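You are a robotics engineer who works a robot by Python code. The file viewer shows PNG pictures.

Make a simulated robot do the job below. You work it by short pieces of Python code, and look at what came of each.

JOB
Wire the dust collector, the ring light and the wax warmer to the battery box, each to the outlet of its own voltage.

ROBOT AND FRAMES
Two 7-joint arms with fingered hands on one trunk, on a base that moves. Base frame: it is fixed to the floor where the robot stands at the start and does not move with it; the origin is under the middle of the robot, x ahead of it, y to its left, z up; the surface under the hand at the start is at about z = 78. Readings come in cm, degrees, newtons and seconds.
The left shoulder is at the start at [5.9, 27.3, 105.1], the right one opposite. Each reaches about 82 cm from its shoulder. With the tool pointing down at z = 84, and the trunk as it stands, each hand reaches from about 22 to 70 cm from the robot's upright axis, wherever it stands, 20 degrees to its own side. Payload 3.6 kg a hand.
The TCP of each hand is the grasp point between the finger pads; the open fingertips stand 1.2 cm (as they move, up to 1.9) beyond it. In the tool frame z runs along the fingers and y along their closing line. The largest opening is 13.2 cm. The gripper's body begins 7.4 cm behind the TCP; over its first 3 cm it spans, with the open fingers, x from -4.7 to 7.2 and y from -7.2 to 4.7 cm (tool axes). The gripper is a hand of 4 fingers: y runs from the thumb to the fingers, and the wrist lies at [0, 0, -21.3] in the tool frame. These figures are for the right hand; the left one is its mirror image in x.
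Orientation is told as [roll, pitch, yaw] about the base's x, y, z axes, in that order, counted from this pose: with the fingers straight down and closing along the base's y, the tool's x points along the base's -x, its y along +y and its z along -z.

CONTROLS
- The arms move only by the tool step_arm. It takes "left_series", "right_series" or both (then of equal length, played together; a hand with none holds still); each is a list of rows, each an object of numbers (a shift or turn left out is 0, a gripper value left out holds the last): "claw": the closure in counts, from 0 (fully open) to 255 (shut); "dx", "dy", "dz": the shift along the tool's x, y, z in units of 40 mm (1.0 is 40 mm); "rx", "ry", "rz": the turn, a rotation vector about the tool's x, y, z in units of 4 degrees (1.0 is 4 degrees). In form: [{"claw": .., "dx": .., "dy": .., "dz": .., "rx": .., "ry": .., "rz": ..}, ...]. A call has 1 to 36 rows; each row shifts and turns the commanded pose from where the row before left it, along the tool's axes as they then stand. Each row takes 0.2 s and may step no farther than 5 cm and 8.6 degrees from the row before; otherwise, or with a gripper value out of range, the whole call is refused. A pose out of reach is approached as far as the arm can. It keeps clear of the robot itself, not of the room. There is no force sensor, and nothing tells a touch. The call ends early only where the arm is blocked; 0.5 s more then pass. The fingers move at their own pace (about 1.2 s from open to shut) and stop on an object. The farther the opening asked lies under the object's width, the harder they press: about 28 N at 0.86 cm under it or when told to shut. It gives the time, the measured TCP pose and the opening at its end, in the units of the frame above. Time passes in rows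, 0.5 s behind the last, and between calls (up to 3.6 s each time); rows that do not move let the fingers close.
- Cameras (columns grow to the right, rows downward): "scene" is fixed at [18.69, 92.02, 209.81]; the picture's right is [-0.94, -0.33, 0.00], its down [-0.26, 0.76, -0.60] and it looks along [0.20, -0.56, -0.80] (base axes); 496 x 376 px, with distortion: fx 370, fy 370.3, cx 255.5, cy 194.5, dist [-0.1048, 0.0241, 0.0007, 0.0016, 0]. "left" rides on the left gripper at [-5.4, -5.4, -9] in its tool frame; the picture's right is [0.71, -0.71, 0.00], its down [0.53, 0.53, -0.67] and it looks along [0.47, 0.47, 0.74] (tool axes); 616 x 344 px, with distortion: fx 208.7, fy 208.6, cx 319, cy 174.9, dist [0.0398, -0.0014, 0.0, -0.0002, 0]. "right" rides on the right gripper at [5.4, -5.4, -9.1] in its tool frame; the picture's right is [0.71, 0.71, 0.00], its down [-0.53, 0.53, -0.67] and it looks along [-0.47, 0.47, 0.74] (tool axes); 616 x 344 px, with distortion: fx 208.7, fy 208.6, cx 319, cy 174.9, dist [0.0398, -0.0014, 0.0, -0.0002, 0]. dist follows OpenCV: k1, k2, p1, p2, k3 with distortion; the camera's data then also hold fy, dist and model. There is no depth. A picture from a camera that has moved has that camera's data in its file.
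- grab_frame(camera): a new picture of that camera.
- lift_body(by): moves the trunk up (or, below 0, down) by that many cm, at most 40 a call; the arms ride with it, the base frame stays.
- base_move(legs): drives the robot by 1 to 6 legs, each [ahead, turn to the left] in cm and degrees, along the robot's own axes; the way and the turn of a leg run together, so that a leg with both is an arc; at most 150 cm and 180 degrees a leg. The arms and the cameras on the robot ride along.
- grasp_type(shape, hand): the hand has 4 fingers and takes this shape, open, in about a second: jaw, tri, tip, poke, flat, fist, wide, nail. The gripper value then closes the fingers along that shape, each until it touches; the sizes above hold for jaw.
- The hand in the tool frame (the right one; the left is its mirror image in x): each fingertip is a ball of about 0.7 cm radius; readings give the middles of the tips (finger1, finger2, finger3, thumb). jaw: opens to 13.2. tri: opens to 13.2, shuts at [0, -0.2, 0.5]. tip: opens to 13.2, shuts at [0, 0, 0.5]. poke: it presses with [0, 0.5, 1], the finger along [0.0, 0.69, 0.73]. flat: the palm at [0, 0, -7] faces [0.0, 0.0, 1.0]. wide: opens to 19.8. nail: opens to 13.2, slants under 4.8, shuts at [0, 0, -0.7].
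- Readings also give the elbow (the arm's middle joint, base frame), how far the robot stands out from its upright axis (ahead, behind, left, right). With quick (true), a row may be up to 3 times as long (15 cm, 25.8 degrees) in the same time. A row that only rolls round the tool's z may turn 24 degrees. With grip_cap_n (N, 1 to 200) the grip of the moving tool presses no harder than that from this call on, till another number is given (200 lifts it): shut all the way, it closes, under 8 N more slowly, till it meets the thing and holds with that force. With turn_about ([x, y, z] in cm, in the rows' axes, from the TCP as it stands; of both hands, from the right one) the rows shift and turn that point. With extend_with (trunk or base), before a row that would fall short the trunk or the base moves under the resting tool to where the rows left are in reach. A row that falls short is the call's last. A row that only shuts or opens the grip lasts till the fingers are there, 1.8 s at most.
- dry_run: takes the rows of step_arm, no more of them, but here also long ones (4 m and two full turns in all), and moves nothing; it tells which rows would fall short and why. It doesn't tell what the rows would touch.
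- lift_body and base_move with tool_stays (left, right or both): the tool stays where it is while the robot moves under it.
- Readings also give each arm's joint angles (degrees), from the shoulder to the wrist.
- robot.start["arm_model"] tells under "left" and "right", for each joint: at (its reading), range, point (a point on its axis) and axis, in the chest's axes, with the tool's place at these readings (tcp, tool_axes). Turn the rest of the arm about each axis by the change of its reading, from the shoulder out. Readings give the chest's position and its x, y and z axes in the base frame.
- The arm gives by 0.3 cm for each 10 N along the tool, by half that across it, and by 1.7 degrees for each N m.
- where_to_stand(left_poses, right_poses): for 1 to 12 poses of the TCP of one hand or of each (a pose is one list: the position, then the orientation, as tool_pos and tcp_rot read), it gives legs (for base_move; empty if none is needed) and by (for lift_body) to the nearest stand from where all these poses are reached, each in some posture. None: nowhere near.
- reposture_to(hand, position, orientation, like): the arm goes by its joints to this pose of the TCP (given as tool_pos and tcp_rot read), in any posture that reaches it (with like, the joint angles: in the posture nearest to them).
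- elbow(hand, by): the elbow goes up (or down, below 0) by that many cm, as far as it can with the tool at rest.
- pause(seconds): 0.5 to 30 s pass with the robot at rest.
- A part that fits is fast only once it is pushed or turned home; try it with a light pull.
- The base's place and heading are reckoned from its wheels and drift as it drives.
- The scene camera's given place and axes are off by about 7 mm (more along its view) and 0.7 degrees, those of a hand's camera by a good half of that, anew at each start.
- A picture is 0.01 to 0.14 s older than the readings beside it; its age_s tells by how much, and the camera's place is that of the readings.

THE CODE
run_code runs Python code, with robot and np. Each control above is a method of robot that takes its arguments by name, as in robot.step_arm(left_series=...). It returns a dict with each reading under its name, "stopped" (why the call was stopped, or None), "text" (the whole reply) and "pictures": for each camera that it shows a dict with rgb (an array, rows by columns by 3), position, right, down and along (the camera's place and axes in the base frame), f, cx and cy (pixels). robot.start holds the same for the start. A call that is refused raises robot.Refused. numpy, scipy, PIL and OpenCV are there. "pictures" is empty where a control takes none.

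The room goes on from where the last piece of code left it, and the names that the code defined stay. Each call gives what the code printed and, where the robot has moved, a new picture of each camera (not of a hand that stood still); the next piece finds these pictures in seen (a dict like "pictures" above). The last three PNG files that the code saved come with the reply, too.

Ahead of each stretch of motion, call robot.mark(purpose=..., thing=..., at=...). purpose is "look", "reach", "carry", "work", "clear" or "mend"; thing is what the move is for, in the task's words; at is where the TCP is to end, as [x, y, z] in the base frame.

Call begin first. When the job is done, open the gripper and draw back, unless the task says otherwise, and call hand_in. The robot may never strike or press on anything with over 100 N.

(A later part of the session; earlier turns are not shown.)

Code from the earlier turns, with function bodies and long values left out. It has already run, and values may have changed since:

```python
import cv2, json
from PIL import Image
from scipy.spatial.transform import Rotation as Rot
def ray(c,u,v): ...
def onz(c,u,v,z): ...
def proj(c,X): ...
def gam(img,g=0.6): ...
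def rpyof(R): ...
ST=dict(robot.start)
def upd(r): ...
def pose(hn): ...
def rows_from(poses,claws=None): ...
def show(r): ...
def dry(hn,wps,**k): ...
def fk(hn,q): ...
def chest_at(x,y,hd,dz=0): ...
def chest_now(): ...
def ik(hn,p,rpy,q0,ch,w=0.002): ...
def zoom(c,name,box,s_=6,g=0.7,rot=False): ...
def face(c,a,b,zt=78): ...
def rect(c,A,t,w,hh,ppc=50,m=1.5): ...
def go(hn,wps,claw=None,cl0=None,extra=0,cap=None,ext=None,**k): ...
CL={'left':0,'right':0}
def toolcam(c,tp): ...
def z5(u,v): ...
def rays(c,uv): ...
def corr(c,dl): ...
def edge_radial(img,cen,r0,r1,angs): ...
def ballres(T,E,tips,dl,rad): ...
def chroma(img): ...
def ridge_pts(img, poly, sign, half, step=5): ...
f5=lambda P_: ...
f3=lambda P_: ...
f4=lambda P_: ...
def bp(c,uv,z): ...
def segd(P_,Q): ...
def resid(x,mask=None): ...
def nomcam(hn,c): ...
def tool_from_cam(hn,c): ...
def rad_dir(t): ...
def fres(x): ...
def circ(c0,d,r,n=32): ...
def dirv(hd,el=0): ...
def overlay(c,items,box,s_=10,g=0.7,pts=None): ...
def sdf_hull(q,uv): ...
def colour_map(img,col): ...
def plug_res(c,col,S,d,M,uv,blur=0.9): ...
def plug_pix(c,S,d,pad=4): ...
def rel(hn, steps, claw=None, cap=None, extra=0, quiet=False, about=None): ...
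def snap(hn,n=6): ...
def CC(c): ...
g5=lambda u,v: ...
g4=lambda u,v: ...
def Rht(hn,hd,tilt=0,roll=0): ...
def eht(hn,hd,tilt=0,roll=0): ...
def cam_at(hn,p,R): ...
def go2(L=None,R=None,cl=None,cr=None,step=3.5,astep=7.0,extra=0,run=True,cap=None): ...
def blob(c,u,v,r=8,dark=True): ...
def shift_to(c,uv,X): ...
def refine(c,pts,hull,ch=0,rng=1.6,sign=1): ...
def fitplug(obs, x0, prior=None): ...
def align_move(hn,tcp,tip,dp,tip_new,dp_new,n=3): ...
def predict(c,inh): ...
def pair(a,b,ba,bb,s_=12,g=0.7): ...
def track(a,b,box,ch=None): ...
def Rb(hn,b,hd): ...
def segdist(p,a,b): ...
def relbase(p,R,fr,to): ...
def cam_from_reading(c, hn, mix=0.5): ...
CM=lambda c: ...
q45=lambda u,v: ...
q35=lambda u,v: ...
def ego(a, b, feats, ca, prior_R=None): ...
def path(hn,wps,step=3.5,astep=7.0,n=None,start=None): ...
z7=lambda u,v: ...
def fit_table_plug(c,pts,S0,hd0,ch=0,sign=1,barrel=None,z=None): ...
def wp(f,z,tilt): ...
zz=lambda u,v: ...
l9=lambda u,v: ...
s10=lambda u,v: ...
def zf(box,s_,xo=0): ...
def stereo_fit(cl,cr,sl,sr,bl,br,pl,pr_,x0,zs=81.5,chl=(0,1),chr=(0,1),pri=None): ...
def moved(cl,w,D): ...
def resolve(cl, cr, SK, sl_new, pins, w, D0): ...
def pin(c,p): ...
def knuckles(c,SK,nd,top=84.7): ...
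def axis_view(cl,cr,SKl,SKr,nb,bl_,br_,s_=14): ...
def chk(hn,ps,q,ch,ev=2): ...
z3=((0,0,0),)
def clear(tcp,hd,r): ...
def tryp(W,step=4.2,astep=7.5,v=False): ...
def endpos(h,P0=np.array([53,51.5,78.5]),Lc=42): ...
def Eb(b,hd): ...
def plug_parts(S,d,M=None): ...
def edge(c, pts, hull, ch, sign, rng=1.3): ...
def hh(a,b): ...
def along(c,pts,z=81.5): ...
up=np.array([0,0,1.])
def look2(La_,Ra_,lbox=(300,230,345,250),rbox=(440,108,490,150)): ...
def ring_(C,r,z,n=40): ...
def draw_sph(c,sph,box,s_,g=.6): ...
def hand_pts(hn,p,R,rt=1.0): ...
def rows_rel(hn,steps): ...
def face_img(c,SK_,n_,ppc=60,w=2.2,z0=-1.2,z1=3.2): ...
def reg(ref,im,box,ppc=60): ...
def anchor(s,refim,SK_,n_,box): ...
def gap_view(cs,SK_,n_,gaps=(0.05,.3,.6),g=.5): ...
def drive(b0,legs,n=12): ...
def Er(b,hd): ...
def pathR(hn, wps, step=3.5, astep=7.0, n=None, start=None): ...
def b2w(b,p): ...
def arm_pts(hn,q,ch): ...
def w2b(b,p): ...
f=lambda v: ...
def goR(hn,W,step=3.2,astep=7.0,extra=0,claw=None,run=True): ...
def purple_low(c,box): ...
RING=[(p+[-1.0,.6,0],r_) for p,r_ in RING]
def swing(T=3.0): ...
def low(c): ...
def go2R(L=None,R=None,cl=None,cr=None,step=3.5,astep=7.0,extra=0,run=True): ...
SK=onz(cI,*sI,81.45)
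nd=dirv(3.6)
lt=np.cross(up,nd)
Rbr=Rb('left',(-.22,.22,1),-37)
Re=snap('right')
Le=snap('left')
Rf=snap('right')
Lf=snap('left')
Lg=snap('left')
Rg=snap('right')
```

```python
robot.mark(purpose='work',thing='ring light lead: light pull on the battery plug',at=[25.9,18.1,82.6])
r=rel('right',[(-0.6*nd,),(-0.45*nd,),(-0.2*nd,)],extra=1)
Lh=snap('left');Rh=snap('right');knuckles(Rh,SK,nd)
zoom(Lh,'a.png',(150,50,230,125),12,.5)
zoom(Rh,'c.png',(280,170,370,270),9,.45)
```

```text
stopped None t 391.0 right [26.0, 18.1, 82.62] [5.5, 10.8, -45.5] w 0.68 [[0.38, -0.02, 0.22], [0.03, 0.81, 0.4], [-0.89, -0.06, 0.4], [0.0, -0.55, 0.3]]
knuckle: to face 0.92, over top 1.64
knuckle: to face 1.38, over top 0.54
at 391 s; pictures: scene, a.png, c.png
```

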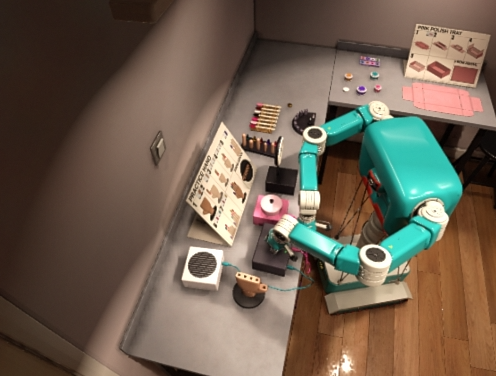

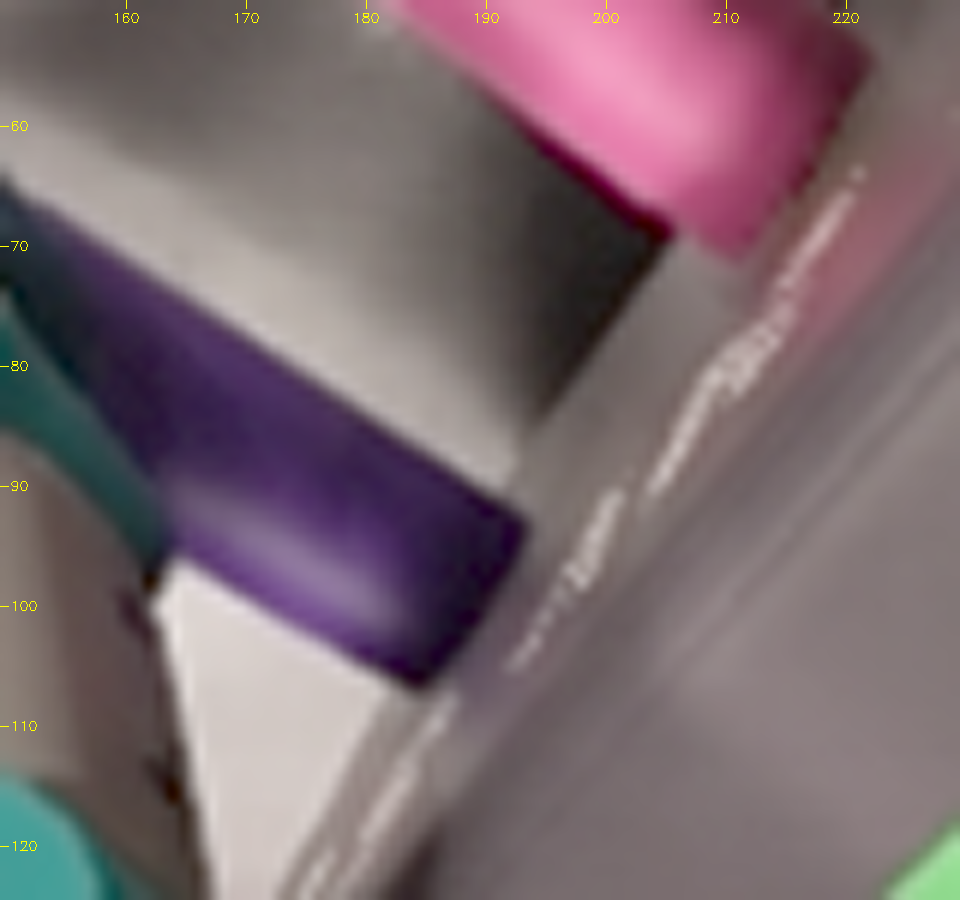

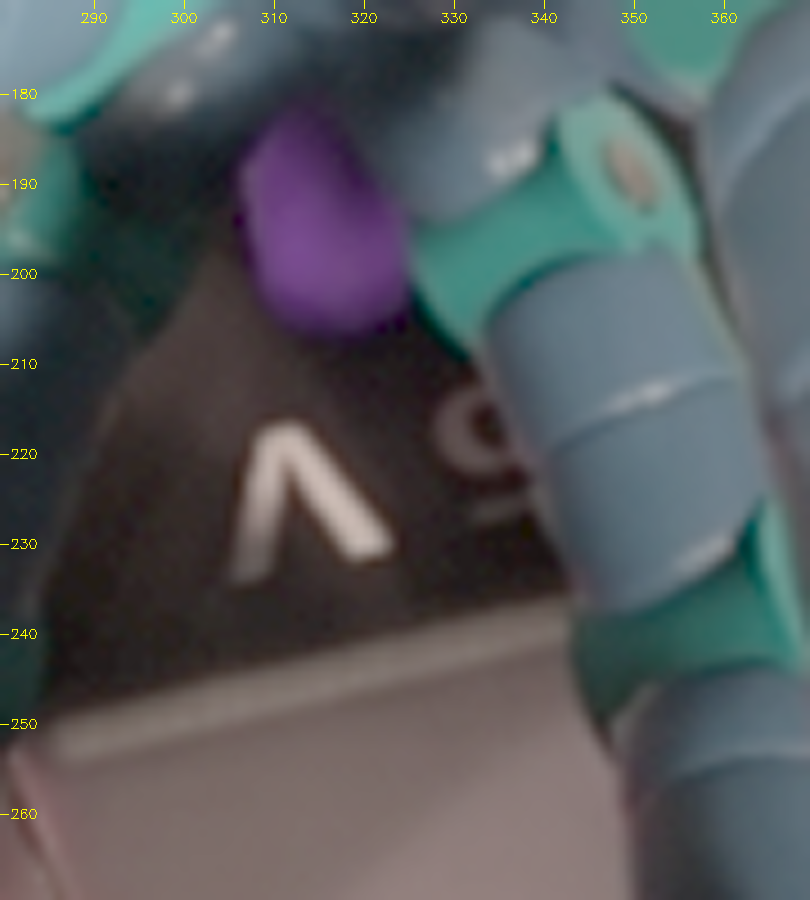

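```python
ch=chest_now();qL=np.array(ST['left_joint angles']);qR=np.array(ST['right_joint angles'])
def Rax(hn,zdir,camdir):
    # tool z along zdir, the camera on the side camdir
    z=np.array(zdir,float);z/=np.linalg.norm(z);c=np.array(camdir,float);c=c-(c@z)*z;c/=np.linalg.norm(c)
    ct=np.array([-1,-1,0.] if hn=='left' else [1,-1,0.])/2**.5;zt=np.array([0,0,1.])
    return np.c_[c,np.cross(z,c),z]@np.c_[ct,np.cross(zt,ct),zt].T
def Rside(hd,dn,side='L',hn='left'):
    z=dirv(hd,-dn);l=dirv(hd+90)
    c={'L':l,'R':-l,'T':up,'B':-up}[side];return Rax(hn,z,c)
print(dirv(0,-30),np.allclose(Rax('left',-up,-dirv(20)),Rht('left',20)),np.allclose(Rax('right',-up,-dirv(20)),Rht('right',20)))
for side in 'LTRB':
  for hd in (10,-20):
    for dn in (25,40):
      for z in (42,37):
        Rt=Rside(hd,dn,side)
        ps=pathR('left',[(np.array([22,26,95.]),Rbr),(np.array([12,20,70.]),Rt),(np.array([24,18,z]),Rt)],step=6,astep=15)
        q=qL.copy();mx=0
        for p,R in ps:
            q,e,el=ik('left',p,rpyof(R),q,ch);mx=max(mx,e)
        print(side,hd,dn,z,np.round(q),e,mx,np.round(el))
```

```text
[ 0.87  0.   -0.5 ] True True
L 10 25 42 [  49.   12. -139.   54.  -33.  -66.   24.] 0.0 5.56 [ 1. 21. 79.]
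L 10 25 37 [  31.   -0. -139.   11.  -47.  -48.   40.] 0.33 6.12 [-5. 12. 74.]
L 10 40 42 [  58.   16. -139.   68.  -21.  -54.   17.] 0.0 4.87 [ 5. 24. 83.]
L 10 40 37 [  49.    9. -142.   46.  -25.  -46.   24.] 0.0 4.83 [ 2. 20. 79.]
L -20 25 42 [  46.   20. -134.   43.  -82.  -52.   44.] 0.0 1.89 [-1. 25. 79.]
L -20 25 37 [  33.    9. -113.   11. -116.  -48.   63.] 1.93 1.93 [-5. 17. 74.]
L -20 40 42 [  55.   25. -131.   60.  -70.  -35.   29.] 0.0 1.18 [ 1. 28. 83.]
L -20 40 37 [  46.   14. -138.   34.  -82.  -36.   51.] 0.0 1.27 [-0. 22. 78.]
T 10 25 42 [   3.  -18.   23.   58.  -90.   29. -171.] 0.9 7.46 [-11.   3.  73.]
T 10 25 37 [   7.  -15.   25.   49.  -90.   28. -171.] 4.05 7.51 [-10.   5.  72.]
T 10 40 42 [  58.   16. -139.   68.  -21.  -55.  -73.] 0.0 6.06 [ 5. 24. 83.]
T 10 40 37 [  49.    8. -143.   46.  -24.  -46.  -65.] 0.0 6.3 [ 2. 20. 79.]
T -20 25 42 [  13.    8.  -10.   42.  -68.   40. -171.] 0.01 5.16 [-12.  16.  72.]
T -20 25 37 [  16.    0.   12.   35.  -90.   46. -171.] 3.37 5.14 [-9. 14. 72.]
T -20 40 42 [  26.   30.  -67.   61.  -15.    5. -171.] 0.0 3.28 [-11.  27.  77.]
T -20 40 37 [  23.   15.  -48.   34.  -36.   21. -171.] 0.0 3.29 [-8. 20. 74.]
R 10 25 42 [ 13.  19. -56.  60. -90. -27. 171.] 1.27 2.9 [-14.  19.  73.]
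R 10 25 37 [ 14.  14. -56.  51. -90. -27. 171.] 4.34 4.34 [-13.  17.  73.]
R 10 40 42 [  42.   27. -105.   68.  -35.  -44.  171.] 0.0 4.18 [-4. 27. 79.]
R 10 40 37 [ 27.  17. -80.  46. -60. -27. 171.] 0.0 4.16 [-8. 21. 75.]
R -20 25 42 [  39.   24. -110.   43.   74.   43.   44.] 0.0 0.01 [-5. 26. 78.]
R -20 25 37 [  26.    7.  -38.   11.  162.  -45. -108.] 1.93 1.93 [-5. 17. 74.]
R -20 40 42 [ 26.  30. -68.  61. -10.   5.  95.] 0.0 0 [-11.  27.  77.]
R -20 40 37 [ 27.  17. -63.  34.  -9.  19.  86.] 0.0 0 [-7. 21. 75.]
B 10 25 42 [  48.   13. -137.   54.  -35.  -65.  113.] 0.0 4.29 [ 1. 22. 79.]
B 10 25 37 [  31.   -0. -137.   11.  -48.  -48.  130.] 0.33 4.36 [-5. 12. 74.]
B 10 40 42 [  58.   16. -138.   68.  -22.  -54.  106.] 0.0 4.25 [ 4. 24. 83.]
B 10 40 37 [  49.    9. -141.   46.  -25.  -46.  114.] 0.0 4.24 [ 2. 20. 79.]
B -20 25 42 [ 22.  22. -58.  43.   4.  30. -19.] 0.0 0 [-11.  23.  75.]
B -20 25 37 [ 29.   9. -75.  11.  23.  45. -23.] 1.93 1.93 [-5. 17. 74.]
B -20 40 42 [ 29.  31. -74.  61.  31.   5. -32.] 0.0 0.02 [-10.  28.  78.]
B -20 40 37 [  42.   17. -120.   34. -100.  -30.  141.] 0.0 0.03 [-2. 23. 78.]
at 391 s; pictures: none, as the robot has not moved
```

```python
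def slerpR(Ra,Rb_,t): return Rot.from_rotvec(t*Rot.from_matrix(Rb_@Ra.T).as_rotvec()).as_matrix()@Ra
for side,hd,dn in (('L',-15,35),('L',-25,35),('B',-20,35)):
    Rt=Rside(hd,dn,side);zt=Rt[:,2];G=np.array([24,18,39.])
    W=[(np.array([30,26,93.]),Rbr),(np.array([14,26,88.]),slerpR(Rbr,Rt,.2)),(np.array([9,24,65.]),slerpR(Rbr,Rt,.6)),(G-9*zt,Rt),(G,Rt)]
    ps=pathR('left',W,step=4.5,astep=8)
    print(side,hd,dn,len(ps));q=chk('left',ps,qL.copy(),ch,3)
    print(robot.dry_run(left_series=rows_from(ps,None))['text'][:400])
```

```text
L -15 35 21
0 [35.6 25.2 86.5] [ 98.  53. -89.  82. 113. -65. -67.] 0.0 [  3.  36. 111.]
3 [27.7 26.  92.8] [103.  69. -87.  99. 115. -70. -63.] 0.0 [ -5.  38. 115.]
6 [15.2 26.  89. ] [ 98.  94. -88. 132. 102. -58. -65.] 0.0 [-18.  40. 114.]
9 [10.3 25.3 77.2] [ 112.   93. -140.  143.   42.  -27.  -45.] 0.01 [-19.  40. 115.]
12 [ 9.  23.9 64.1] [  68.   79. -124.  132.  -25.  -33.  -11.] 0.0 [-15.  42. 103.]
15 [12.4 21.8 51.7] [  50.   57. -119.  101.  -62.  -40.    3.] 0.0 [-10.  38.  90.]
18 [19.9 19.  41.4] [  45.   31. -120.   62.  -76.  -39.   23.] 0.0 [-4. 29. 81.]
20 [24. 18. 39.] [  44.   20. -123.   44.  -81.  -37.   37.] 0.0 [-2. 25. 79.]
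every row is in reach
left fingertips at the last pose, as now bent (base frame): [[23.8, 19.0, 37.1], [23.5, 17.5, 37.1], [24.2, 17.3, 38.4], [24.6, 18.8, 38.3]]
L -25 35 21
0 [35.6 25.2 86.5] [ 98.  53. -89.  82. 113. -65. -67.] 0.0 [  3.  36. 111.]
3 [27.6 26.  92.8] [103.  69. -87. 100. 115. -70. -63.] 0.0 [ -5.  38. 115.]
6 [15.  26.  88.8] [ 97.  95. -89. 132. 103. -56. -68.] 0.0 [-19.  40. 114.]
9 [10.2 25.2 76.9] [ 76.  99. -99. 142.  59. -31. -68.] 0.0 [-22.  40. 110.]
12 [ 9.  23.9 63.7] [ 40.  84. -88. 129.  -2. -20. -46.] 0.0 [-21.  41. 100.]
15 [12.6 22.6 51.9] [ 15.  60. -64.  97. -19.   0. -68.] 0.0 [-23.  35.  85.]
18 [20.2 19.8 41.4] [ 21.  32. -61.  55. -15.  20. -90.] 0.0 [-14.  26.  76.]
20 [24. 18. 39.] [ 26.  20. -60.  36. -14.  26. -93.] 0.0 [-8. 22. 75.]
every row is in reach
left fingertips at the last pose, as now bent (base frame): [[23.9, 19.0, 37.1], [23.3, 17.6, 37.1], [24.1, 17.2, 38.4], [24.7, 18.6, 38.3]]
B -20 35 21
0 [35.6 25.2 86.5] [ 98.  53. -89.  82. 113. -65. -67.] 0.0 [  3.  36. 111.]
3 [27.8 26.  92.8] [103.  69. -87.  99. 115. -70. -62.] 0.0 [ -5.  38. 114.]
6 [15.2 26.  89. ] [ 96.  95. -88. 129. 109. -56. -59.] 0.0 [-19.  40. 114.]
9 [10.3 25.3 77.2] [  77.  100. -100.  138.   81.  -27.  -51.] 0.0 [-22.  40. 111.]
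12 [ 9.  23.9 64.2] [ 37.  85. -83. 126.  23. -13. -12.] 0.0 [-22.  41. 100.]
15 [12.6 22.2 51.7] [ 14.  59. -63.  98.  12.  -0. -17.] 0.0 [-23.  34.  85.]
18 [20.1 19.4 41.4] [ 21.  33. -66.  59.  11.  15. -20.] 0.0 [-14.  27.  76.]
20 [24. 18. 39.] [ 26.  22. -68.  41.  10.  21. -17.] 0.0 [-8. 23. 75.]
every row is in reach
left fingertips at the last pose, as now bent (base frame): [[23.4, 17.6, 37.1], [24.3, 17.2, 38.3], [24.7, 18.7, 38.4], [23.8, 19.0, 37.2]]
at 397 s; pictures: scene
```

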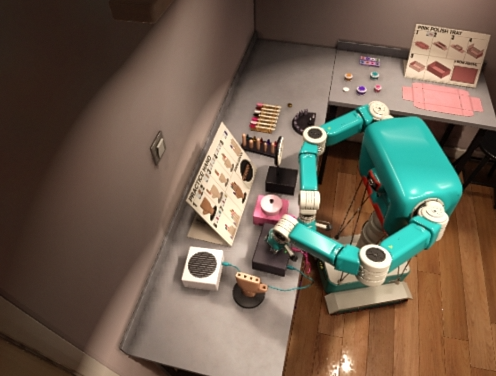

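```python
def clr(pts,obs): return hh(pts,obs)
for S_ in ([24,4,89],[20,2,89],[28,0,91]):
  for hd in (75,90,110):
    for dn in (0,12):
        Rt=Rside(hd,dn,'T','right');G=np.array(S_,float)+[0,0,1.55];zt=Rt[:,2]
        ps=pathR('right',[(np.array([24,12,90.]),pose('right')[1]),(G-10*zt,Rt),(G,Rt)],step=3,astep=6)
        q=qR.copy();mx=0
        for p,R in ps:
            q,e,el=ik('right',p,rpyof(R),q,ch);mx=max(mx,e)
        qh=q.copy();elh=el;c1=hh(arm_pts('right',q,ch),RING)
        Ri=Rb('right',(0.1,-.26,1),9)
        ps=pathR('right',[(np.array([29,-10.8,83.]),Ri),(np.array([33.3,-10.1,82.2]),Ri)],step=3,astep=6,start=(G,Rt))
        mx2=0;c2=99
        for p,R in ps:
            q,e,el=ik('right',p,rpyof(R),q,ch);mx2=max(mx2,e);c2=min(c2,hh(arm_pts('right',q,ch),RING)[0])
        print(S_,hd,dn,np.round(qh),mx,np.round(elh),c1[0],'|',np.round(q),mx2,np.round(el),c2)
```

```text
[24, 4, 89] 75 0 [-14. -22. -36. 137.  21. -54.  93.] 4.65 [ -1. -31.  75.] 16.86 | [  49.   34.  -30.  125.   71. -112.   51.] 0.36 [ 38. -39.  86.] 4.54
[24, 4, 89] 75 12 [ -4. -22. -37. 140.   5. -71. 109.] 7.76 [  3. -29.  74.] 16.7 | [  49.   34.  -30.  125.   71. -112.   51.] 0.71 [ 38. -39.  86.] 4.54
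[24, 4, 89] 90 0 [ -3. -22. -22. 134.  41. -69.  88.] 1.96 [  4. -29.  74.] 15.8 | [  49.   34.  -30.  125.   71. -112.   51.] 0 [ 38. -39.  86.] 4.54
[24, 4, 89] 90 12 [  5. -22. -22. 137.  28. -83. 100.] 4.35 [  7. -27.  74.] 15.44 | [  49.   34.  -30.  125.   71. -112.   51.] 0 [ 38. -39.  86.] 4.54
[24, 4, 89] 110 0 [ 37.  37. -46. 126.  74. -22. 115.] 0 [ 35. -43.  82.] 9.9 | [ 72.  56. -60. 126.  85. -79.  58.] 0 [ 43. -43. 100.] 4.34
[24, 4, 89] 110 12 [ 46.  40. -47. 129.  63. -33. 135.] 0 [ 38. -42.  86.] 8.89 | [ 72.  56. -60. 126.  85. -79.  58.] 0 [ 43. -43. 100.] 4.34
[20, 2, 89] 75 0 [-28. -22. -45. 141.  20. -52.  86.] 6.78 [ -7. -33.  77.] 20.48 | [  49.   34.  -30.  125.   71. -112.   51.] 3.21 [ 38. -39.  86.] 4.54
[20, 2, 89] 75 12 [-16. -22. -48. 143.   0. -68. 106.] 10.02 [ -2. -31.  76.] 20.34 | [  49.   34.  -30.  125.   71. -111.   51.] 3.62 [ 38. -39.  86.] 4.54
[20, 2, 89] 90 0 [-15. -22. -30. 140.  38. -69.  85.] 4.68 [ -1. -32.  75.] 19.64 | [  49.   34.  -30.  125.   71. -111.   51.] 0.66 [ 38. -39.  86.] 4.54
[20, 2, 89] 90 12 [ -4. -22. -31. 143.  24. -83.  99.] 7.7 [  3. -29.  74.] 19.36 | [  49.   34.  -30.  125.   71. -111.   51.] 1.2 [ 38. -39.  86.] 4.54
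[20, 2, 89] 110 0 [ 30.  34. -45. 134.  60. -27. 124.] 0 [ 32. -44.  79.] 14.13 | [ 70.  55. -58. 126.  85. -81.  58.] 0 [ 43. -43. 100.] 4.34
[20, 2, 89] 110 12 [ 12. -14. -17. 135.  51. -91. 101.] 0.54 [ 12. -29.  73.] 13.31 | [  49.   34.  -30.  125.   71. -111.   51.] 0 [ 38. -39.  86.] 4.54
[28, 0, 91] 75 0 [ -7. -22. -23. 142.  28. -65.  95.] 6.59 [  2. -30.  74.] 12.19 | [  49.   34.  -29.  125.   71. -112.   51.] 0.6 [ 38. -39.  86.] 4.55
[28, 0, 91] 75 12 [  5. -22. -22. 143.  16. -81. 107.] 9.55 [  7. -28.  74.] 11.55 | [  49.   34.  -29.  125.   71. -112.   51.] 1.46 [ 38. -39.  86.] 4.54
[28, 0, 91] 90 0 [  5. -19.  -9. 138.  48. -78.  93.] 2.29 [  8. -29.  73.] 11.29 | [  49.   34.  -29.  125.   71. -112.   51.] 0 [ 38. -39.  86.] 4.55
[28, 0, 91] 90 12 [ 13. -22.  -7. 141.  36. -94. 101.] 4.17 [ 10. -26.  75.] 11.24 | [  49.   34.  -29.  125.   71. -112.   51.] 0 [ 38. -39.  86.] 4.54
[28, 0, 91] 110 0 [ 39.  49. -43. 127.  99. -19.  99.] 0 [ 37. -48.  86.] 7.64 | [ 73.  57. -62. 126.  86. -78.  58.] 0 [ 43. -43. 101.] 3.91
[28, 0, 91] 110 12 [ 46.  51. -43. 130.  82. -30. 123.] 0 [ 39. -47.  89.] 6.47 | [ 72.  56. -60. 126.  86. -79.  58.] 0 [ 43. -43. 101.] 4.31
at 397 s; pictures: none, as the robot has not moved
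```

```python
S_h=np.array([20,8,90.]);Rh_=Rside(108,10,'T','right');Gh=S_h+[0,0,1.55];Wt=Gh-8*Rh_[:,2]
p0,R0_=pose('right');ax=-R0_[:,2]
W=[(p0+3*ax-.9*nd,R0_),(np.array([23.5,11,90.]),slerpR(R0_,Rh_,.35)),(Wt,Rh_)]
ps=pathR('right',W,step=3.2,astep=7);q=qR.copy()
for i,(p,R) in enumerate(ps):
    q,e,el=ik('right',p,rpyof(R),q,ch)
    if i%2==0 or i==len(ps)-1: print(i,np.round(p,1),np.round(q),e,np.round(el),hh(arm_pts('right',q,ch),RING)[0])
d=robot.dry_run(right_series=rows_from(ps,None));print(d.keys(),d['text'])
# loops: right camera now + earlier left observer picture
Rk=snap('right');Image.fromarray(cv2.resize(gam(Rk['rgb'],.7),None,fx=2,fy=2,interpolation=cv2.INTER_CUBIC)).save('a.png')
cR=CM(Rk)
for nm,u,v in(('teal bottom',440,2),('teal',455,25),('pink bottom',335,35),('pink',388,55),('purple end',272,28)):
    print(nm,[np.round(onz(cR,u,v,z),1) for z in (70,60,50,12)])
```

```text
0 [26.  18.1 82.6] [ 98.   4. -73.  63.  89. -77.  63.] 0.0 [ 33. -15. 104.] 5.42
2 [24.9 16.6 86.8] [100.   8. -70.  71.  91. -80.  69.] 0.0 [ 34. -16. 106.] 4.52
4 [24.1 14.  88.7] [ 95.  17. -66.  85.  92. -75.  80.] 0.0 [ 38. -20. 105.] 3.17
6 [23.6 11.9 89.7] [ 88.  24. -62.  96.  91. -68.  90.] 0.0 [ 40. -24. 102.] 2.8
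8 [23.3  9.5 90.6] [ 81.  31. -58. 106.  89. -61. 100.] 0.0 [ 42. -29. 100.] 3.03
10 [23.   7.2 91.5] [ 74.  36. -55. 116.  85. -54. 110.] 0.0 [ 43. -33.  97.] 4.12
12 [22.7  4.9 92.2] [ 65.  41. -52. 125.  79. -46. 121.] 0.0 [ 42. -37.  94.] 6.01
14 [22.5  2.7 92.7] [ 56.  44. -49. 132.  68. -39. 134.] 0.0 [ 41. -41.  91.] 8.55
16 [22.4  0.9 92.9] [ 46.  45. -46. 138.  56. -34. 145.] 0.0 [ 39. -44.  87.] 11.35
17 [22.4  0.5 92.9] [ 44.  45. -45. 139.  54. -34. 147.] 0.0 [ 38. -45.  86.] 12.0
dict_keys(['stopped', 'text', 'every row is in reach', 'right fingertips at the last pose, as now bent (base frame)', 'pictures']) every row is in reach
right fingertips at the last pose, as now bent (base frame): [[22.7, 0.9, 93.1], [22.9, 1.0, 92.3], [21.8, 0.6, 92.2], [22.0, 0.8, 93.2]]
teal bottom [array([19.5, 32.3, 70. ]), array([19.7, 39.3, 60. ]), array([19.8, 46.4, 50. ]), array([20.3, 73.3, 12. ])]
teal [array([21.3, 34.5, 70. ]), array([22.2, 42.6, 60. ]), array([23.2, 50.7, 50. ]), array([26.7, 81.5, 12. ])]
pink bottom [array([21.3, 22.6, 70. ]), array([22.3, 25.3, 60. ]), array([23.2, 28. , 50. ]), array([26.9, 38.3, 12. ])]
pink [array([23.3, 28.1, 70. ]), array([25.1, 33.3, 60. ]), array([26.9, 38.5, 50. ]), array([33.9, 58.2, 12. ])]
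purple end [array([20.6, 17.1, 70. ]), array([21.2, 17.3, 60. ]), array([21.8, 17.6, 50. ]), array([24.2, 18.4, 12. ])]
at 399 s; pictures: scene, a.png
```

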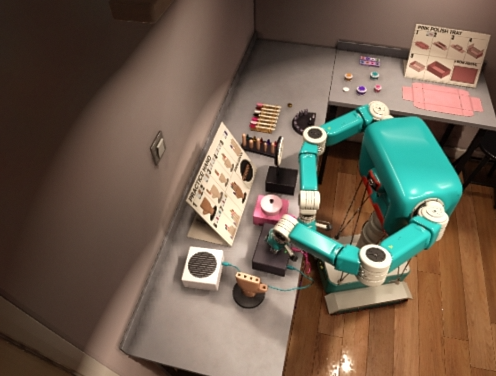

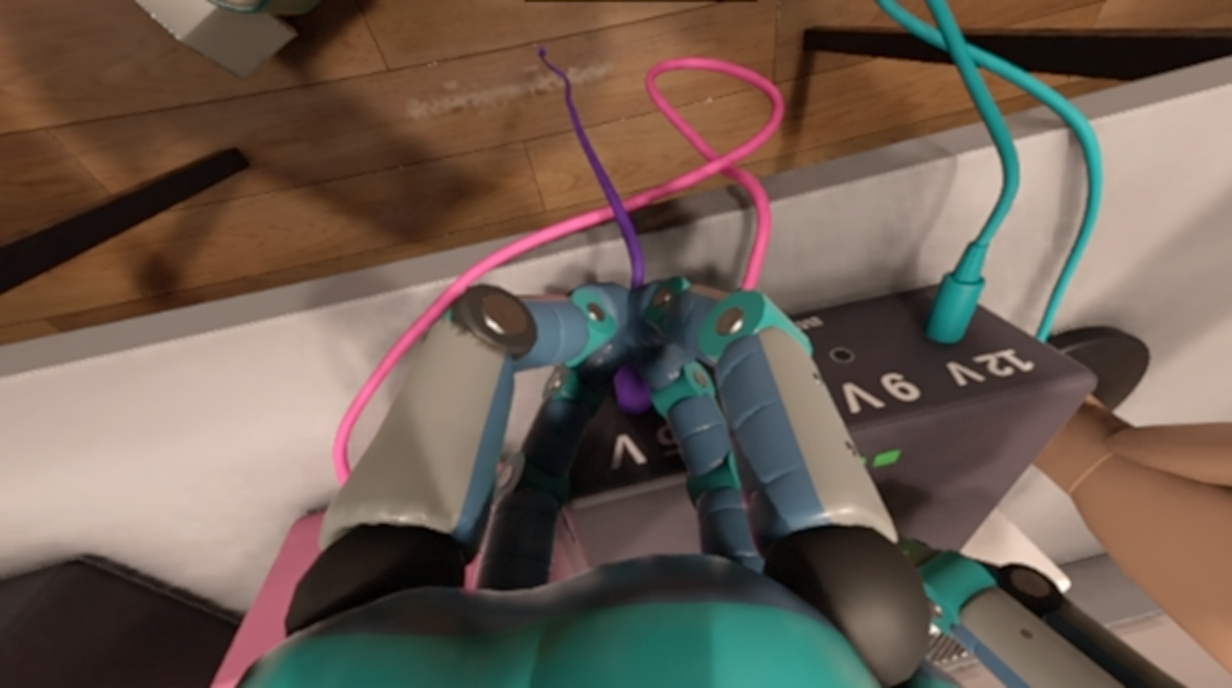

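```python
robot.mark(purpose='clear',thing='ring light lead (battery plug) and battery box',at=[25.0,17.4,85.6])
p0,R0_=pose('right');ax=-R0_[:,2]
def relps(hn,steps):
    p,R=pose(hn);ps=[(p,R)]
    for st in steps:
        p=p+np.array(st[0],float);R=Rot.from_rotvec(np.array(st[1],float) if len(st)>1 else np.zeros(3),degrees=True).as_matrix()@R;ps.append((p,R))
    return ps
pr=relps('right',[(0.1*nd,),(-0.1*nd,),(-0.3*nd+0.9*ax,),(-0.5*nd+2.2*ax,)])
pl=relps('left',[((0,0,0),),((0,0,.3),),((0,0,.9),),((-.3,.3,1.8),)])
CL['right']=212
r=upd(robot.step_arm(right_series=rows_from(pr,[None,235,218,218,212]),left_series=rows_from(pl,None)));show(r)
Rm=snap('right');Lm=snap('left')
Image.fromarray(np.vstack([cv2.resize(gam(c['rgb'],.7),None,fx=2,fy=2,interpolation=cv2.INTER_CUBIC) for c in (Rm,Lm)])).save('a.png')
```

```text
stopped None t 400.7
left [35.22, 25.68, 88.61] [14.0, 10.1, -170.6] w 0.82 q [99.9, 54.6, -87.7, 81.5, 113.6, -68.3, -66.9] el [2.23, 35.79, 111.6]
right [25.38, 17.46, 85.75] [5.5, 10.9, -45.2] w 2.21 q [100.4, 6.2, -70.6, 67.2, 90.2, -79.9, 65.3] el [33.29, -15.45, 105.4]
at 401 s; pictures: scene, right, left, a.png
```

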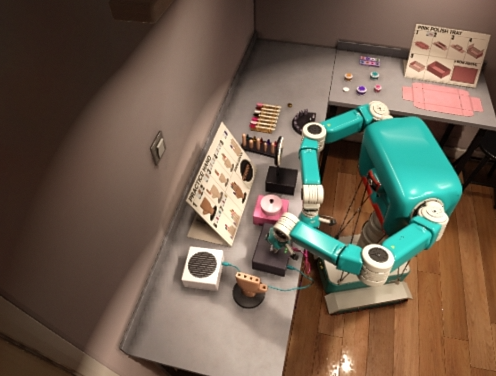

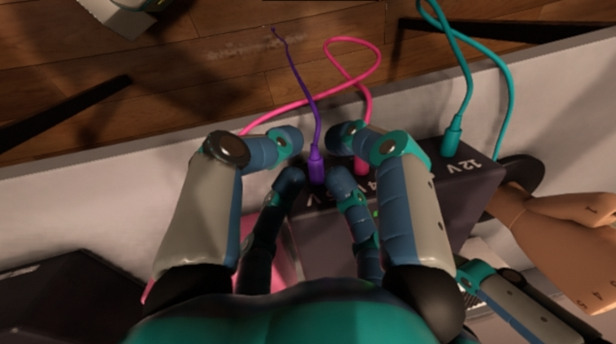

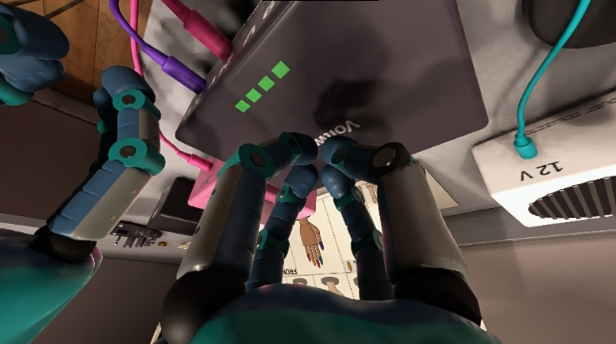

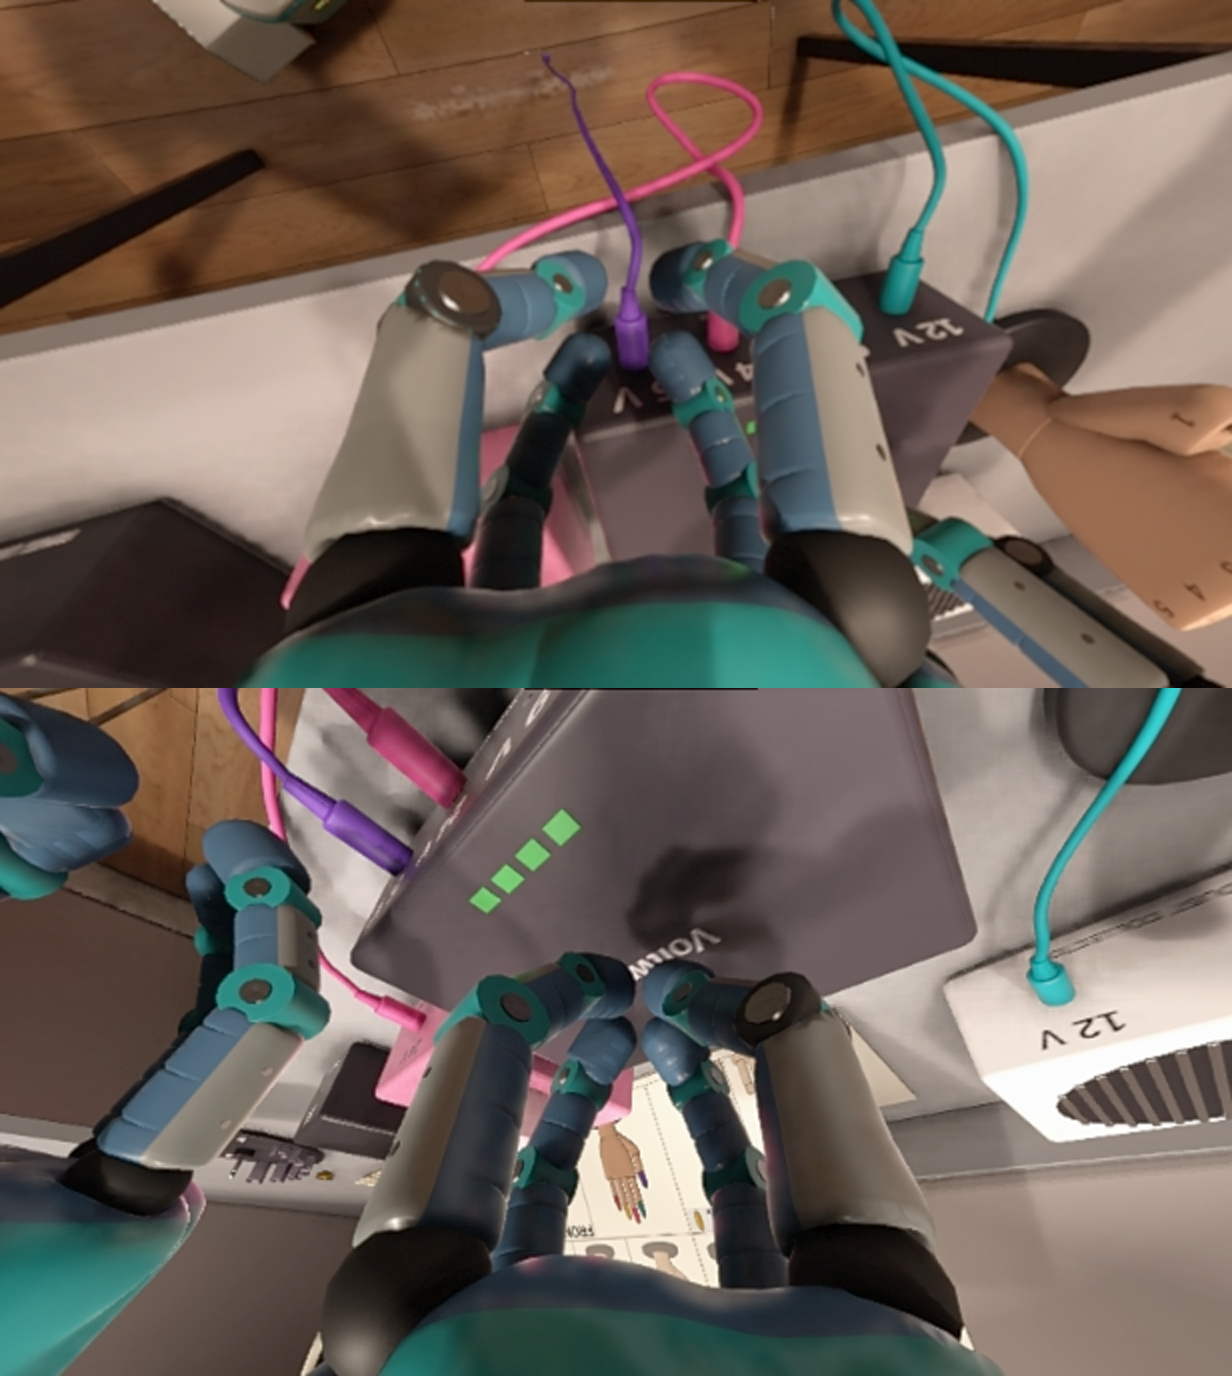

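```python
ch=chest_now();qL=np.array(ST['left_joint angles']);qR=np.array(ST['right_joint angles'])
Rw_=Rside(108,12,'T','right');Wt=np.array([20.5,7.5,93.])
p0,R0_=pose('right');pl0,Rl0=pose('left')
Rt=Rside(-20,35,'L');zt=Rt[:,2];G=np.array([23.7,18,39.])
WR=[(np.array([23,13.5,90.5]),slerpR(R0_,Rw_,.3)),(Wt,Rw_)]
WL=[(np.array([31,29,91.5]),Rl0),(np.array([15,29,88.]),slerpR(Rl0,Rt,.2)),(np.array([10,25,66.]),slerpR(Rl0,Rt,.6)),(G-11*zt,Rt)]
PS=go2R(L=WL,R=WR,step=3.8,run=False)
LOOPS=[(np.array([x,y,z]),.3) for x,y in((19.5,32.5),(21,35),(21,30),(20,38)) for z in np.arange(58,80,2.)]+[(np.array([x,y,z]),.3) for x,y in((21,22.5),(23,27)) for z in np.arange(66,80,2.)]+[(np.array([23.5,18,z]),.3) for z in np.arange(12,80,2.)]
q1,q2=qL.copy(),qR.copy()
for i,((p,R),(pp,RR)) in enumerate(zip(PS['left'],PS['right'])):
    q1,e1,el1=ik('left',p,rpyof(R),q1,ch);q2,e2,el2=ik('right',pp,rpyof(RR),q2,ch)
    a,b=arm_pts('left',q1,ch),arm_pts('right',q2,ch)
    print(i,np.round(p,1),np.round(q1),e1,'| R',np.round(el2),e2,'mutual',hh(a,b)[0],'loops',hh(a,LOOPS)[0],'ring',hh(b,RING)[0])
```

```text
20 DRY: every row is in reach
left fingertips at the last pose, as now bent (base frame): [[15.5, 22.0, 44.2], [15.1, 20.5, 44.2], [15.8, 20.2, 45.5], [16.3, 21.7, 45.5]]
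right fingertips at the last pose, as now bent (base frame): [[21.5, 8.6, 94.1], [21.6, 8.1, 91.6], [19.2, 7.3, 91.6], [19.1, 7.8, 94.0]]
0 [35.2 25.7 88.6] [100.  54. -88.  81. 114. -68. -67.] 0.0 | R [ 34. -15. 106.] 0.0 mutual 4.76 loops 13.71 ring 4.98
1 [34.1 26.9 89.8] [100.  57. -87.  82. 114. -69. -68.] 0.0 | R [ 34. -16. 106.] 0.0 mutual 6.02 loops 13.87 ring 4.4
2 [31.6 28.9 91.4] [101.  63. -87.  86. 116. -71. -70.] 0.0 | R [ 36. -17. 105.] 0.0 mutual 7.52 loops 14.1 ring 3.61
3 [28.  29.  91.3] [100.  70. -87.  96. 114. -69. -68.] 0.0 | R [ 37. -18. 105.] 0.0 mutual 7.69 loops 12.51 ring 3.13
4 [24.3 29.  90.8] [ 99.  77. -87. 105. 112. -67. -68.] 0.0 | R [ 38. -20. 105.] 0.0 mutual 7.18 loops 11.38 ring 3.01
5 [20.7 29.  90.1] [ 98.  84. -87. 115. 110. -63. -69.] 0.0 | R [ 39. -21. 104.] 0.0 mutual 8.12 loops 10.57 ring 2.99
6 [17.2 29.  89.1] [ 97.  92. -88. 123. 107. -59. -72.] 0.0 | R [ 40. -22. 103.] 0.0 mutual 10.55 loops 10.12 ring 2.76
7 [14.5 29.  87.4] [ 94.  98. -89. 131. 101. -53. -76.] 0.0 | R [ 40. -24. 102.] 0.0 mutual 13.12 loops 9.42 ring 2.79
8 [12.9 28.5 84.2] [ 89. 101. -92. 136.  92. -45. -78.] 0.0 | R [ 41. -25. 101.] 0.0 mutual 14.96 loops 8.01 ring 2.79
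9 [11.9 27.9 80.7] [ 83. 101. -96. 139.  79. -37. -76.] 0.0 | R [ 41. -26. 100.] 0.0 mutual 16.12 loops 7.34 ring 2.8
10 [11.1 27.2 77.2] [ 76.  99. -98. 140.  63. -31. -70.] 0.0 | R [ 41. -27.  99.] 0.0 mutual 17.88 loops 7.43 ring 3.08
11 [10.6 26.5 73.6] [ 68.  96. -98. 139.  43. -27. -61.] 0.0 | R [ 42. -29.  98.] 0.0 mutual 19.9 loops 7.98 ring 3.62
12 [10.2 25.8 70.1] [ 58.  92. -96. 137.  24. -25. -52.] 0.0 | R [ 42. -30.  97.] 0.0 mutual 22.05 loops 8.5 ring 4.18
13 [10.  25.1 66.5] [ 48.  87. -92. 132.   7. -24. -46.] 0.0 | R [ 42. -31.  96.] 0.0 mutual 24.42 loops 8.84 ring 4.64
14 [10.1 24.4 62.9] [ 39.  82. -88. 127.  -6. -22. -43.] 0.0 | R [ 42. -32.  95.] 0.0 mutual 27.02 loops 9.0 ring 5.32
15 [10.6 23.7 59.3] [ 31.  76. -82. 120. -18. -20. -42.] 0.0 | R [ 42. -33.  93.] 0.0 mutual 28.15 loops 8.98 ring 6.18
16 [11.3 23.1 55.8] [ 23.  69. -76. 111. -27. -15. -43.] 0.0 | R [ 41. -34.  92.] 0.0 mutual 28.29 loops 8.77 ring 7.23
17 [12.3 22.4 52.3] [ 16.  61. -67. 102. -32.  -8. -49.] 0.0 | R [ 41. -35.  90.] 0.0 mutual 28.47 loops 8.46 ring 8.24
18 [13.6 21.8 48.9] [ 10.  51. -59.  91. -32.   1. -62.] 0.0 | R [ 40. -36.  89.] 0.0 mutual 28.63 loops 8.83 ring 9.27
19 [14.7 21.3 46.4] [  9.  45. -54.  82. -30.   8. -73.] 0.0 | R [ 39. -36.  87.] 0.0 mutual 28.7 loops 7.71 ring 10.13
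20 [15.2 21.1 45.3] [  9.  41. -52.  77. -29.  11. -78.] 0.0 | R [ 39. -36.  87.] 0.0 mutual 28.72 loops 7.12 ring 10.57
at 401 s; pictures: scene
```

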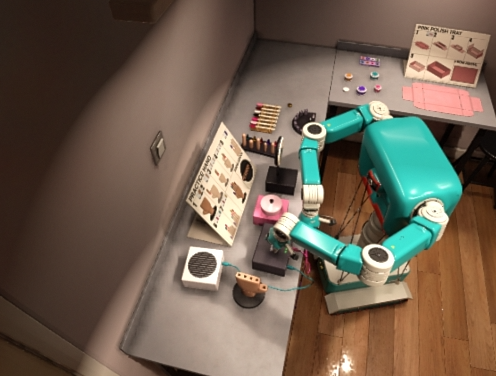

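```python
for fr in (.5,.65,.8,1.):
    for P_ in ([21,9.5,92.],[20,7.5,94.]):
        Rq=slerpR(R0_,Rw_,fr);c=cam_at('right',P_,Rq)
        q,e,el=ik('right',P_,rpyof(Rq),qR,ch)
        print(fr,P_,np.round(c['position'],1),np.round(proj(c,np.array([G,[23.7,18,12.],G-11*zt]))).tolist(),np.round(q),np.round(el))
```

```text
0.5 [21, 9.5, 92.0] [ 19.2   6.3 103.3] [[292.0, 167.0], [281.0, 171.0], [286.0, 135.0]] [ 79.  29. -55. 111.  84. -61. 109.] [ 42. -28.  99.]
0.5 [20, 7.5, 94.0] [ 18.2   4.3 105.3] [[298.0, 166.0], [285.0, 170.0], [293.0, 136.0]] [ 80.  31. -53. 116.  85. -63. 113.] [ 42. -29.  99.]
0.65 [21, 9.5, 92.0] [ 20.7   5.3 103.1] [[299.0, 197.0], [289.0, 205.0], [288.0, 167.0]] [ 71.  30. -53. 116.  77. -54. 119.] [ 41. -31.  95.]
0.65 [20, 7.5, 94.0] [ 19.7   3.3 105.1] [[305.0, 196.0], [293.0, 203.0], [294.0, 166.0]] [ 72.  32. -50. 121.  77. -56. 123.] [ 42. -31.  95.]
0.8 [21, 9.5, 92.0] [ 22.    4.2 102.6] [[312.0, 226.0], [303.0, 238.0], [295.0, 197.0]] [ 62.  30. -50. 120.  67. -48. 129.] [ 40. -33.  90.]
0.8 [20, 7.5, 94.0] [ 21.    2.2 104.6] [[317.0, 224.0], [307.0, 235.0], [301.0, 196.0]] [ 62.  31. -48. 126.  66. -51. 134.] [ 40. -33.  91.]
1.0 [21, 9.5, 92.0] [ 23.2   2.6 101.4] [[338.0, 264.0], [333.0, 282.0], [312.0, 237.0]] [ 47.  24. -46. 125.  49. -44. 142.] [ 35. -34.  83.]
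1.0 [20, 7.5, 94.0] [ 22.2   0.6 103.4] [[342.0, 260.0], [336.0, 278.0], [318.0, 234.0]] [ 47.  25. -44. 130.  48. -48. 147.] [ 36. -35.  83.]
at 401 s; pictures: none, as the robot has not moved
```

```python
robot.mark(purpose='mend',thing="ring light lead: reach for the hanging cord to lift its free plug",at=[15.2,21.1,45.3])
WR=[(np.array([23,13.5,90.5]),slerpR(R0_,Rw_,.25)),(np.array([20.5,8.5,93.]),slerpR(R0_,Rw_,.55))]
WL=[(np.array([31,29,91.5]),Rl0),(np.array([17,29,88.5]),slerpR(Rl0,Rt,.2)),(np.array([12.5,25.5,66.]),slerpR(Rl0,Rt,.6)),(G-11*zt,Rt)]
r=go2R(L=WL,R=WR,cl=180,cr=165,step=3.6)
Rp=snap('right');Lp=snap('left')
Image.fromarray(np.vstack([cv2.resize(gam(c['rgb'],.6),None,fx=2,fy=2,interpolation=cv2.INTER_CUBIC) for c in (Rp,Lp)])).save('a.png')
```

```text
stopped None t 406.1
left [15.41, 21.24, 45.31] [-45.4, 35.4, 99.6] w 3.83 q [7.0, 40.2, -48.1, 77.3, -44.0, 12.6, -65.3] el [-21.92, 27.33, 77.28]
right [20.57, 8.58, 93.0] [-24.0, 45.1, -90.1] w 4.53 q [80.8, 33.6, -57.4, 115.2, 85.0, -54.6, 114.5] el [42.31, -29.66, 99.81]
at 406 s; pictures: scene, right, left, a.png
```

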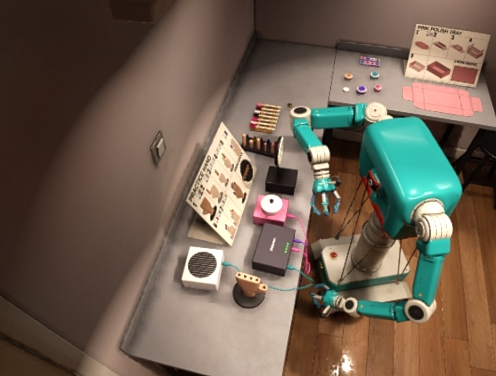

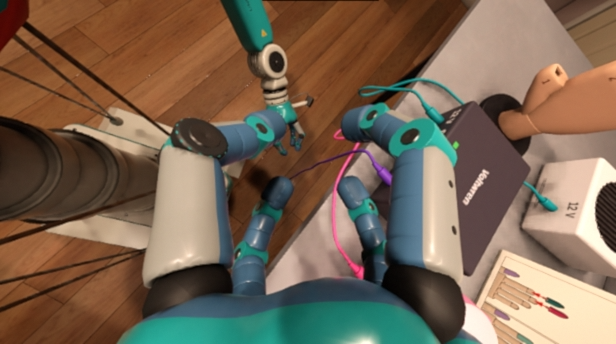

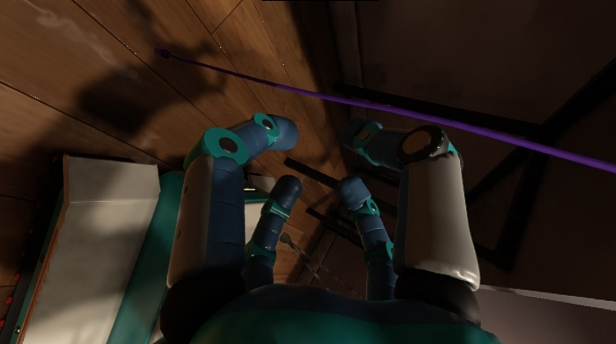

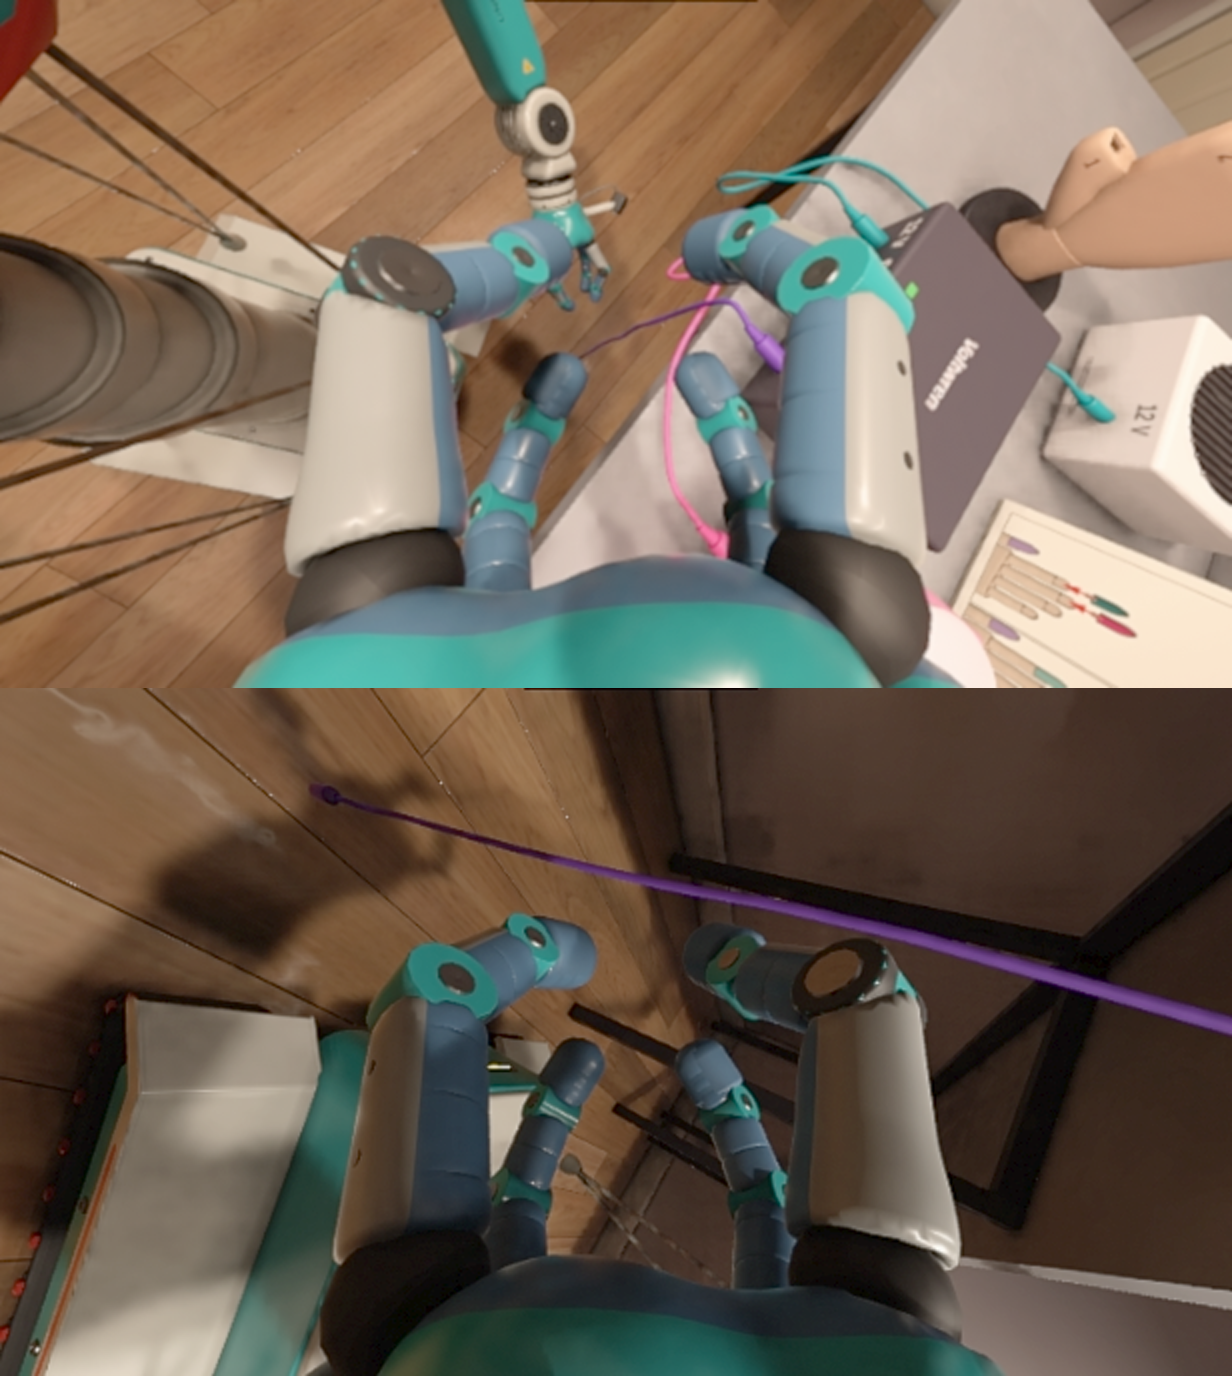

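```python
Rp=snap('right',12);Lp=snap('left',12)
def purp(c):
    a=c['rgb'].astype(float);return a[...,2]-a[...,1]
def trace(c,pts,hw=5,du=4):
    # centre line of a roughly horizontal purple line; pts: rough polyline
    P_=purp(c);pts=np.array(pts,float);o=[]
    for u in range(int(pts[0,0]),int(pts[-1,0])+1,du):
        v0=np.interp(u,pts[:,0],pts[:,1]);vs=np.arange(int(round(v0-hw)),int(round(v0+hw))+1);col=P_[vs,u]
        w=np.clip(col-(col.min()+.35*(col.max()-col.min())),0,None);o.append((u,(w*vs).sum()/w.sum(),col.max()-col.min()))
    return np.array(o)
tl=trace(Lp,[(175,57),(220,70),(270,85),(350,102),(450,126),(610,165)],hw=8,du=12)
tr=trace(Rp,[(294,176),(300,171),(312,167),(330,159),(343,155),(358,151)],hw=4,du=2)
zoom(Rp,'a.png',(260,120,380,200),9,.6)
zoom(Lp,'b.png',(140,30,240,90),10,.45)
cl_,cr_=CM(Lp),CM(Rp)
def cord3(cA,tA,cB,tB):
    out=[]
    for u,v,_ in tA:
        o,d=ray(cA,u,v);ts=np.linspace(5,70,1300);P_=o+np.outer(ts,d);uv=proj(cB,P_)
        k=(uv[:,0]>=tB[0,0])&(uv[:,0]<=tB[-1,0])
        if not k.any(): continue
        e=np.abs(uv[k,1]-np.interp(uv[k,0],tB[:,0],tB[:,1]));i=e.argmin()
        if e[i]<.3: out.append(P_[k][i])
    return np.array(out)
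C3=cord3(cl_,tl,cr_,tr);print(np.round(C3,2))
pl_,Rl_=pose('left');print(np.round(proj(cr_,pl_+Lp['tips']@Rl_.T),1))
```

```text
[[23.27 18.41 36.7 ]
 [23.34 18.41 38.11]
 [23.36 18.48 39.49]
 [23.32 18.55 40.83]
 [23.3  18.66 42.07]
 [23.29 18.76 43.23]
 [23.29 18.86 44.31]
 [23.32 18.95 45.31]
 [23.34 18.96 46.26]
 [23.35 18.99 47.16]
 [23.35 19.   48.02]
 [23.32 19.05 48.83]
 [23.33 19.06 49.6 ]
 [23.34 19.04 50.34]
 [23.33 19.04 51.04]
 [23.35 18.98 51.73]
 [23.35 18.93 52.38]
 [23.38 18.86 53.02]
 [23.36 18.84 53.61]
 [23.4  18.76 54.2 ]
 [23.4  18.72 54.76]
 [23.39 18.69 55.29]
 [23.4  18.63 55.81]
 [23.42 18.58 56.31]
 [23.4  18.56 56.77]
 [23.42 18.52 57.23]
 [23.39 18.51 57.66]]
[[292.3 142.8]
 [280.7 147.1]
 [284.8 151.6]
 [296.9 147.2]]
at 406 s; pictures: a.png, b.png
```

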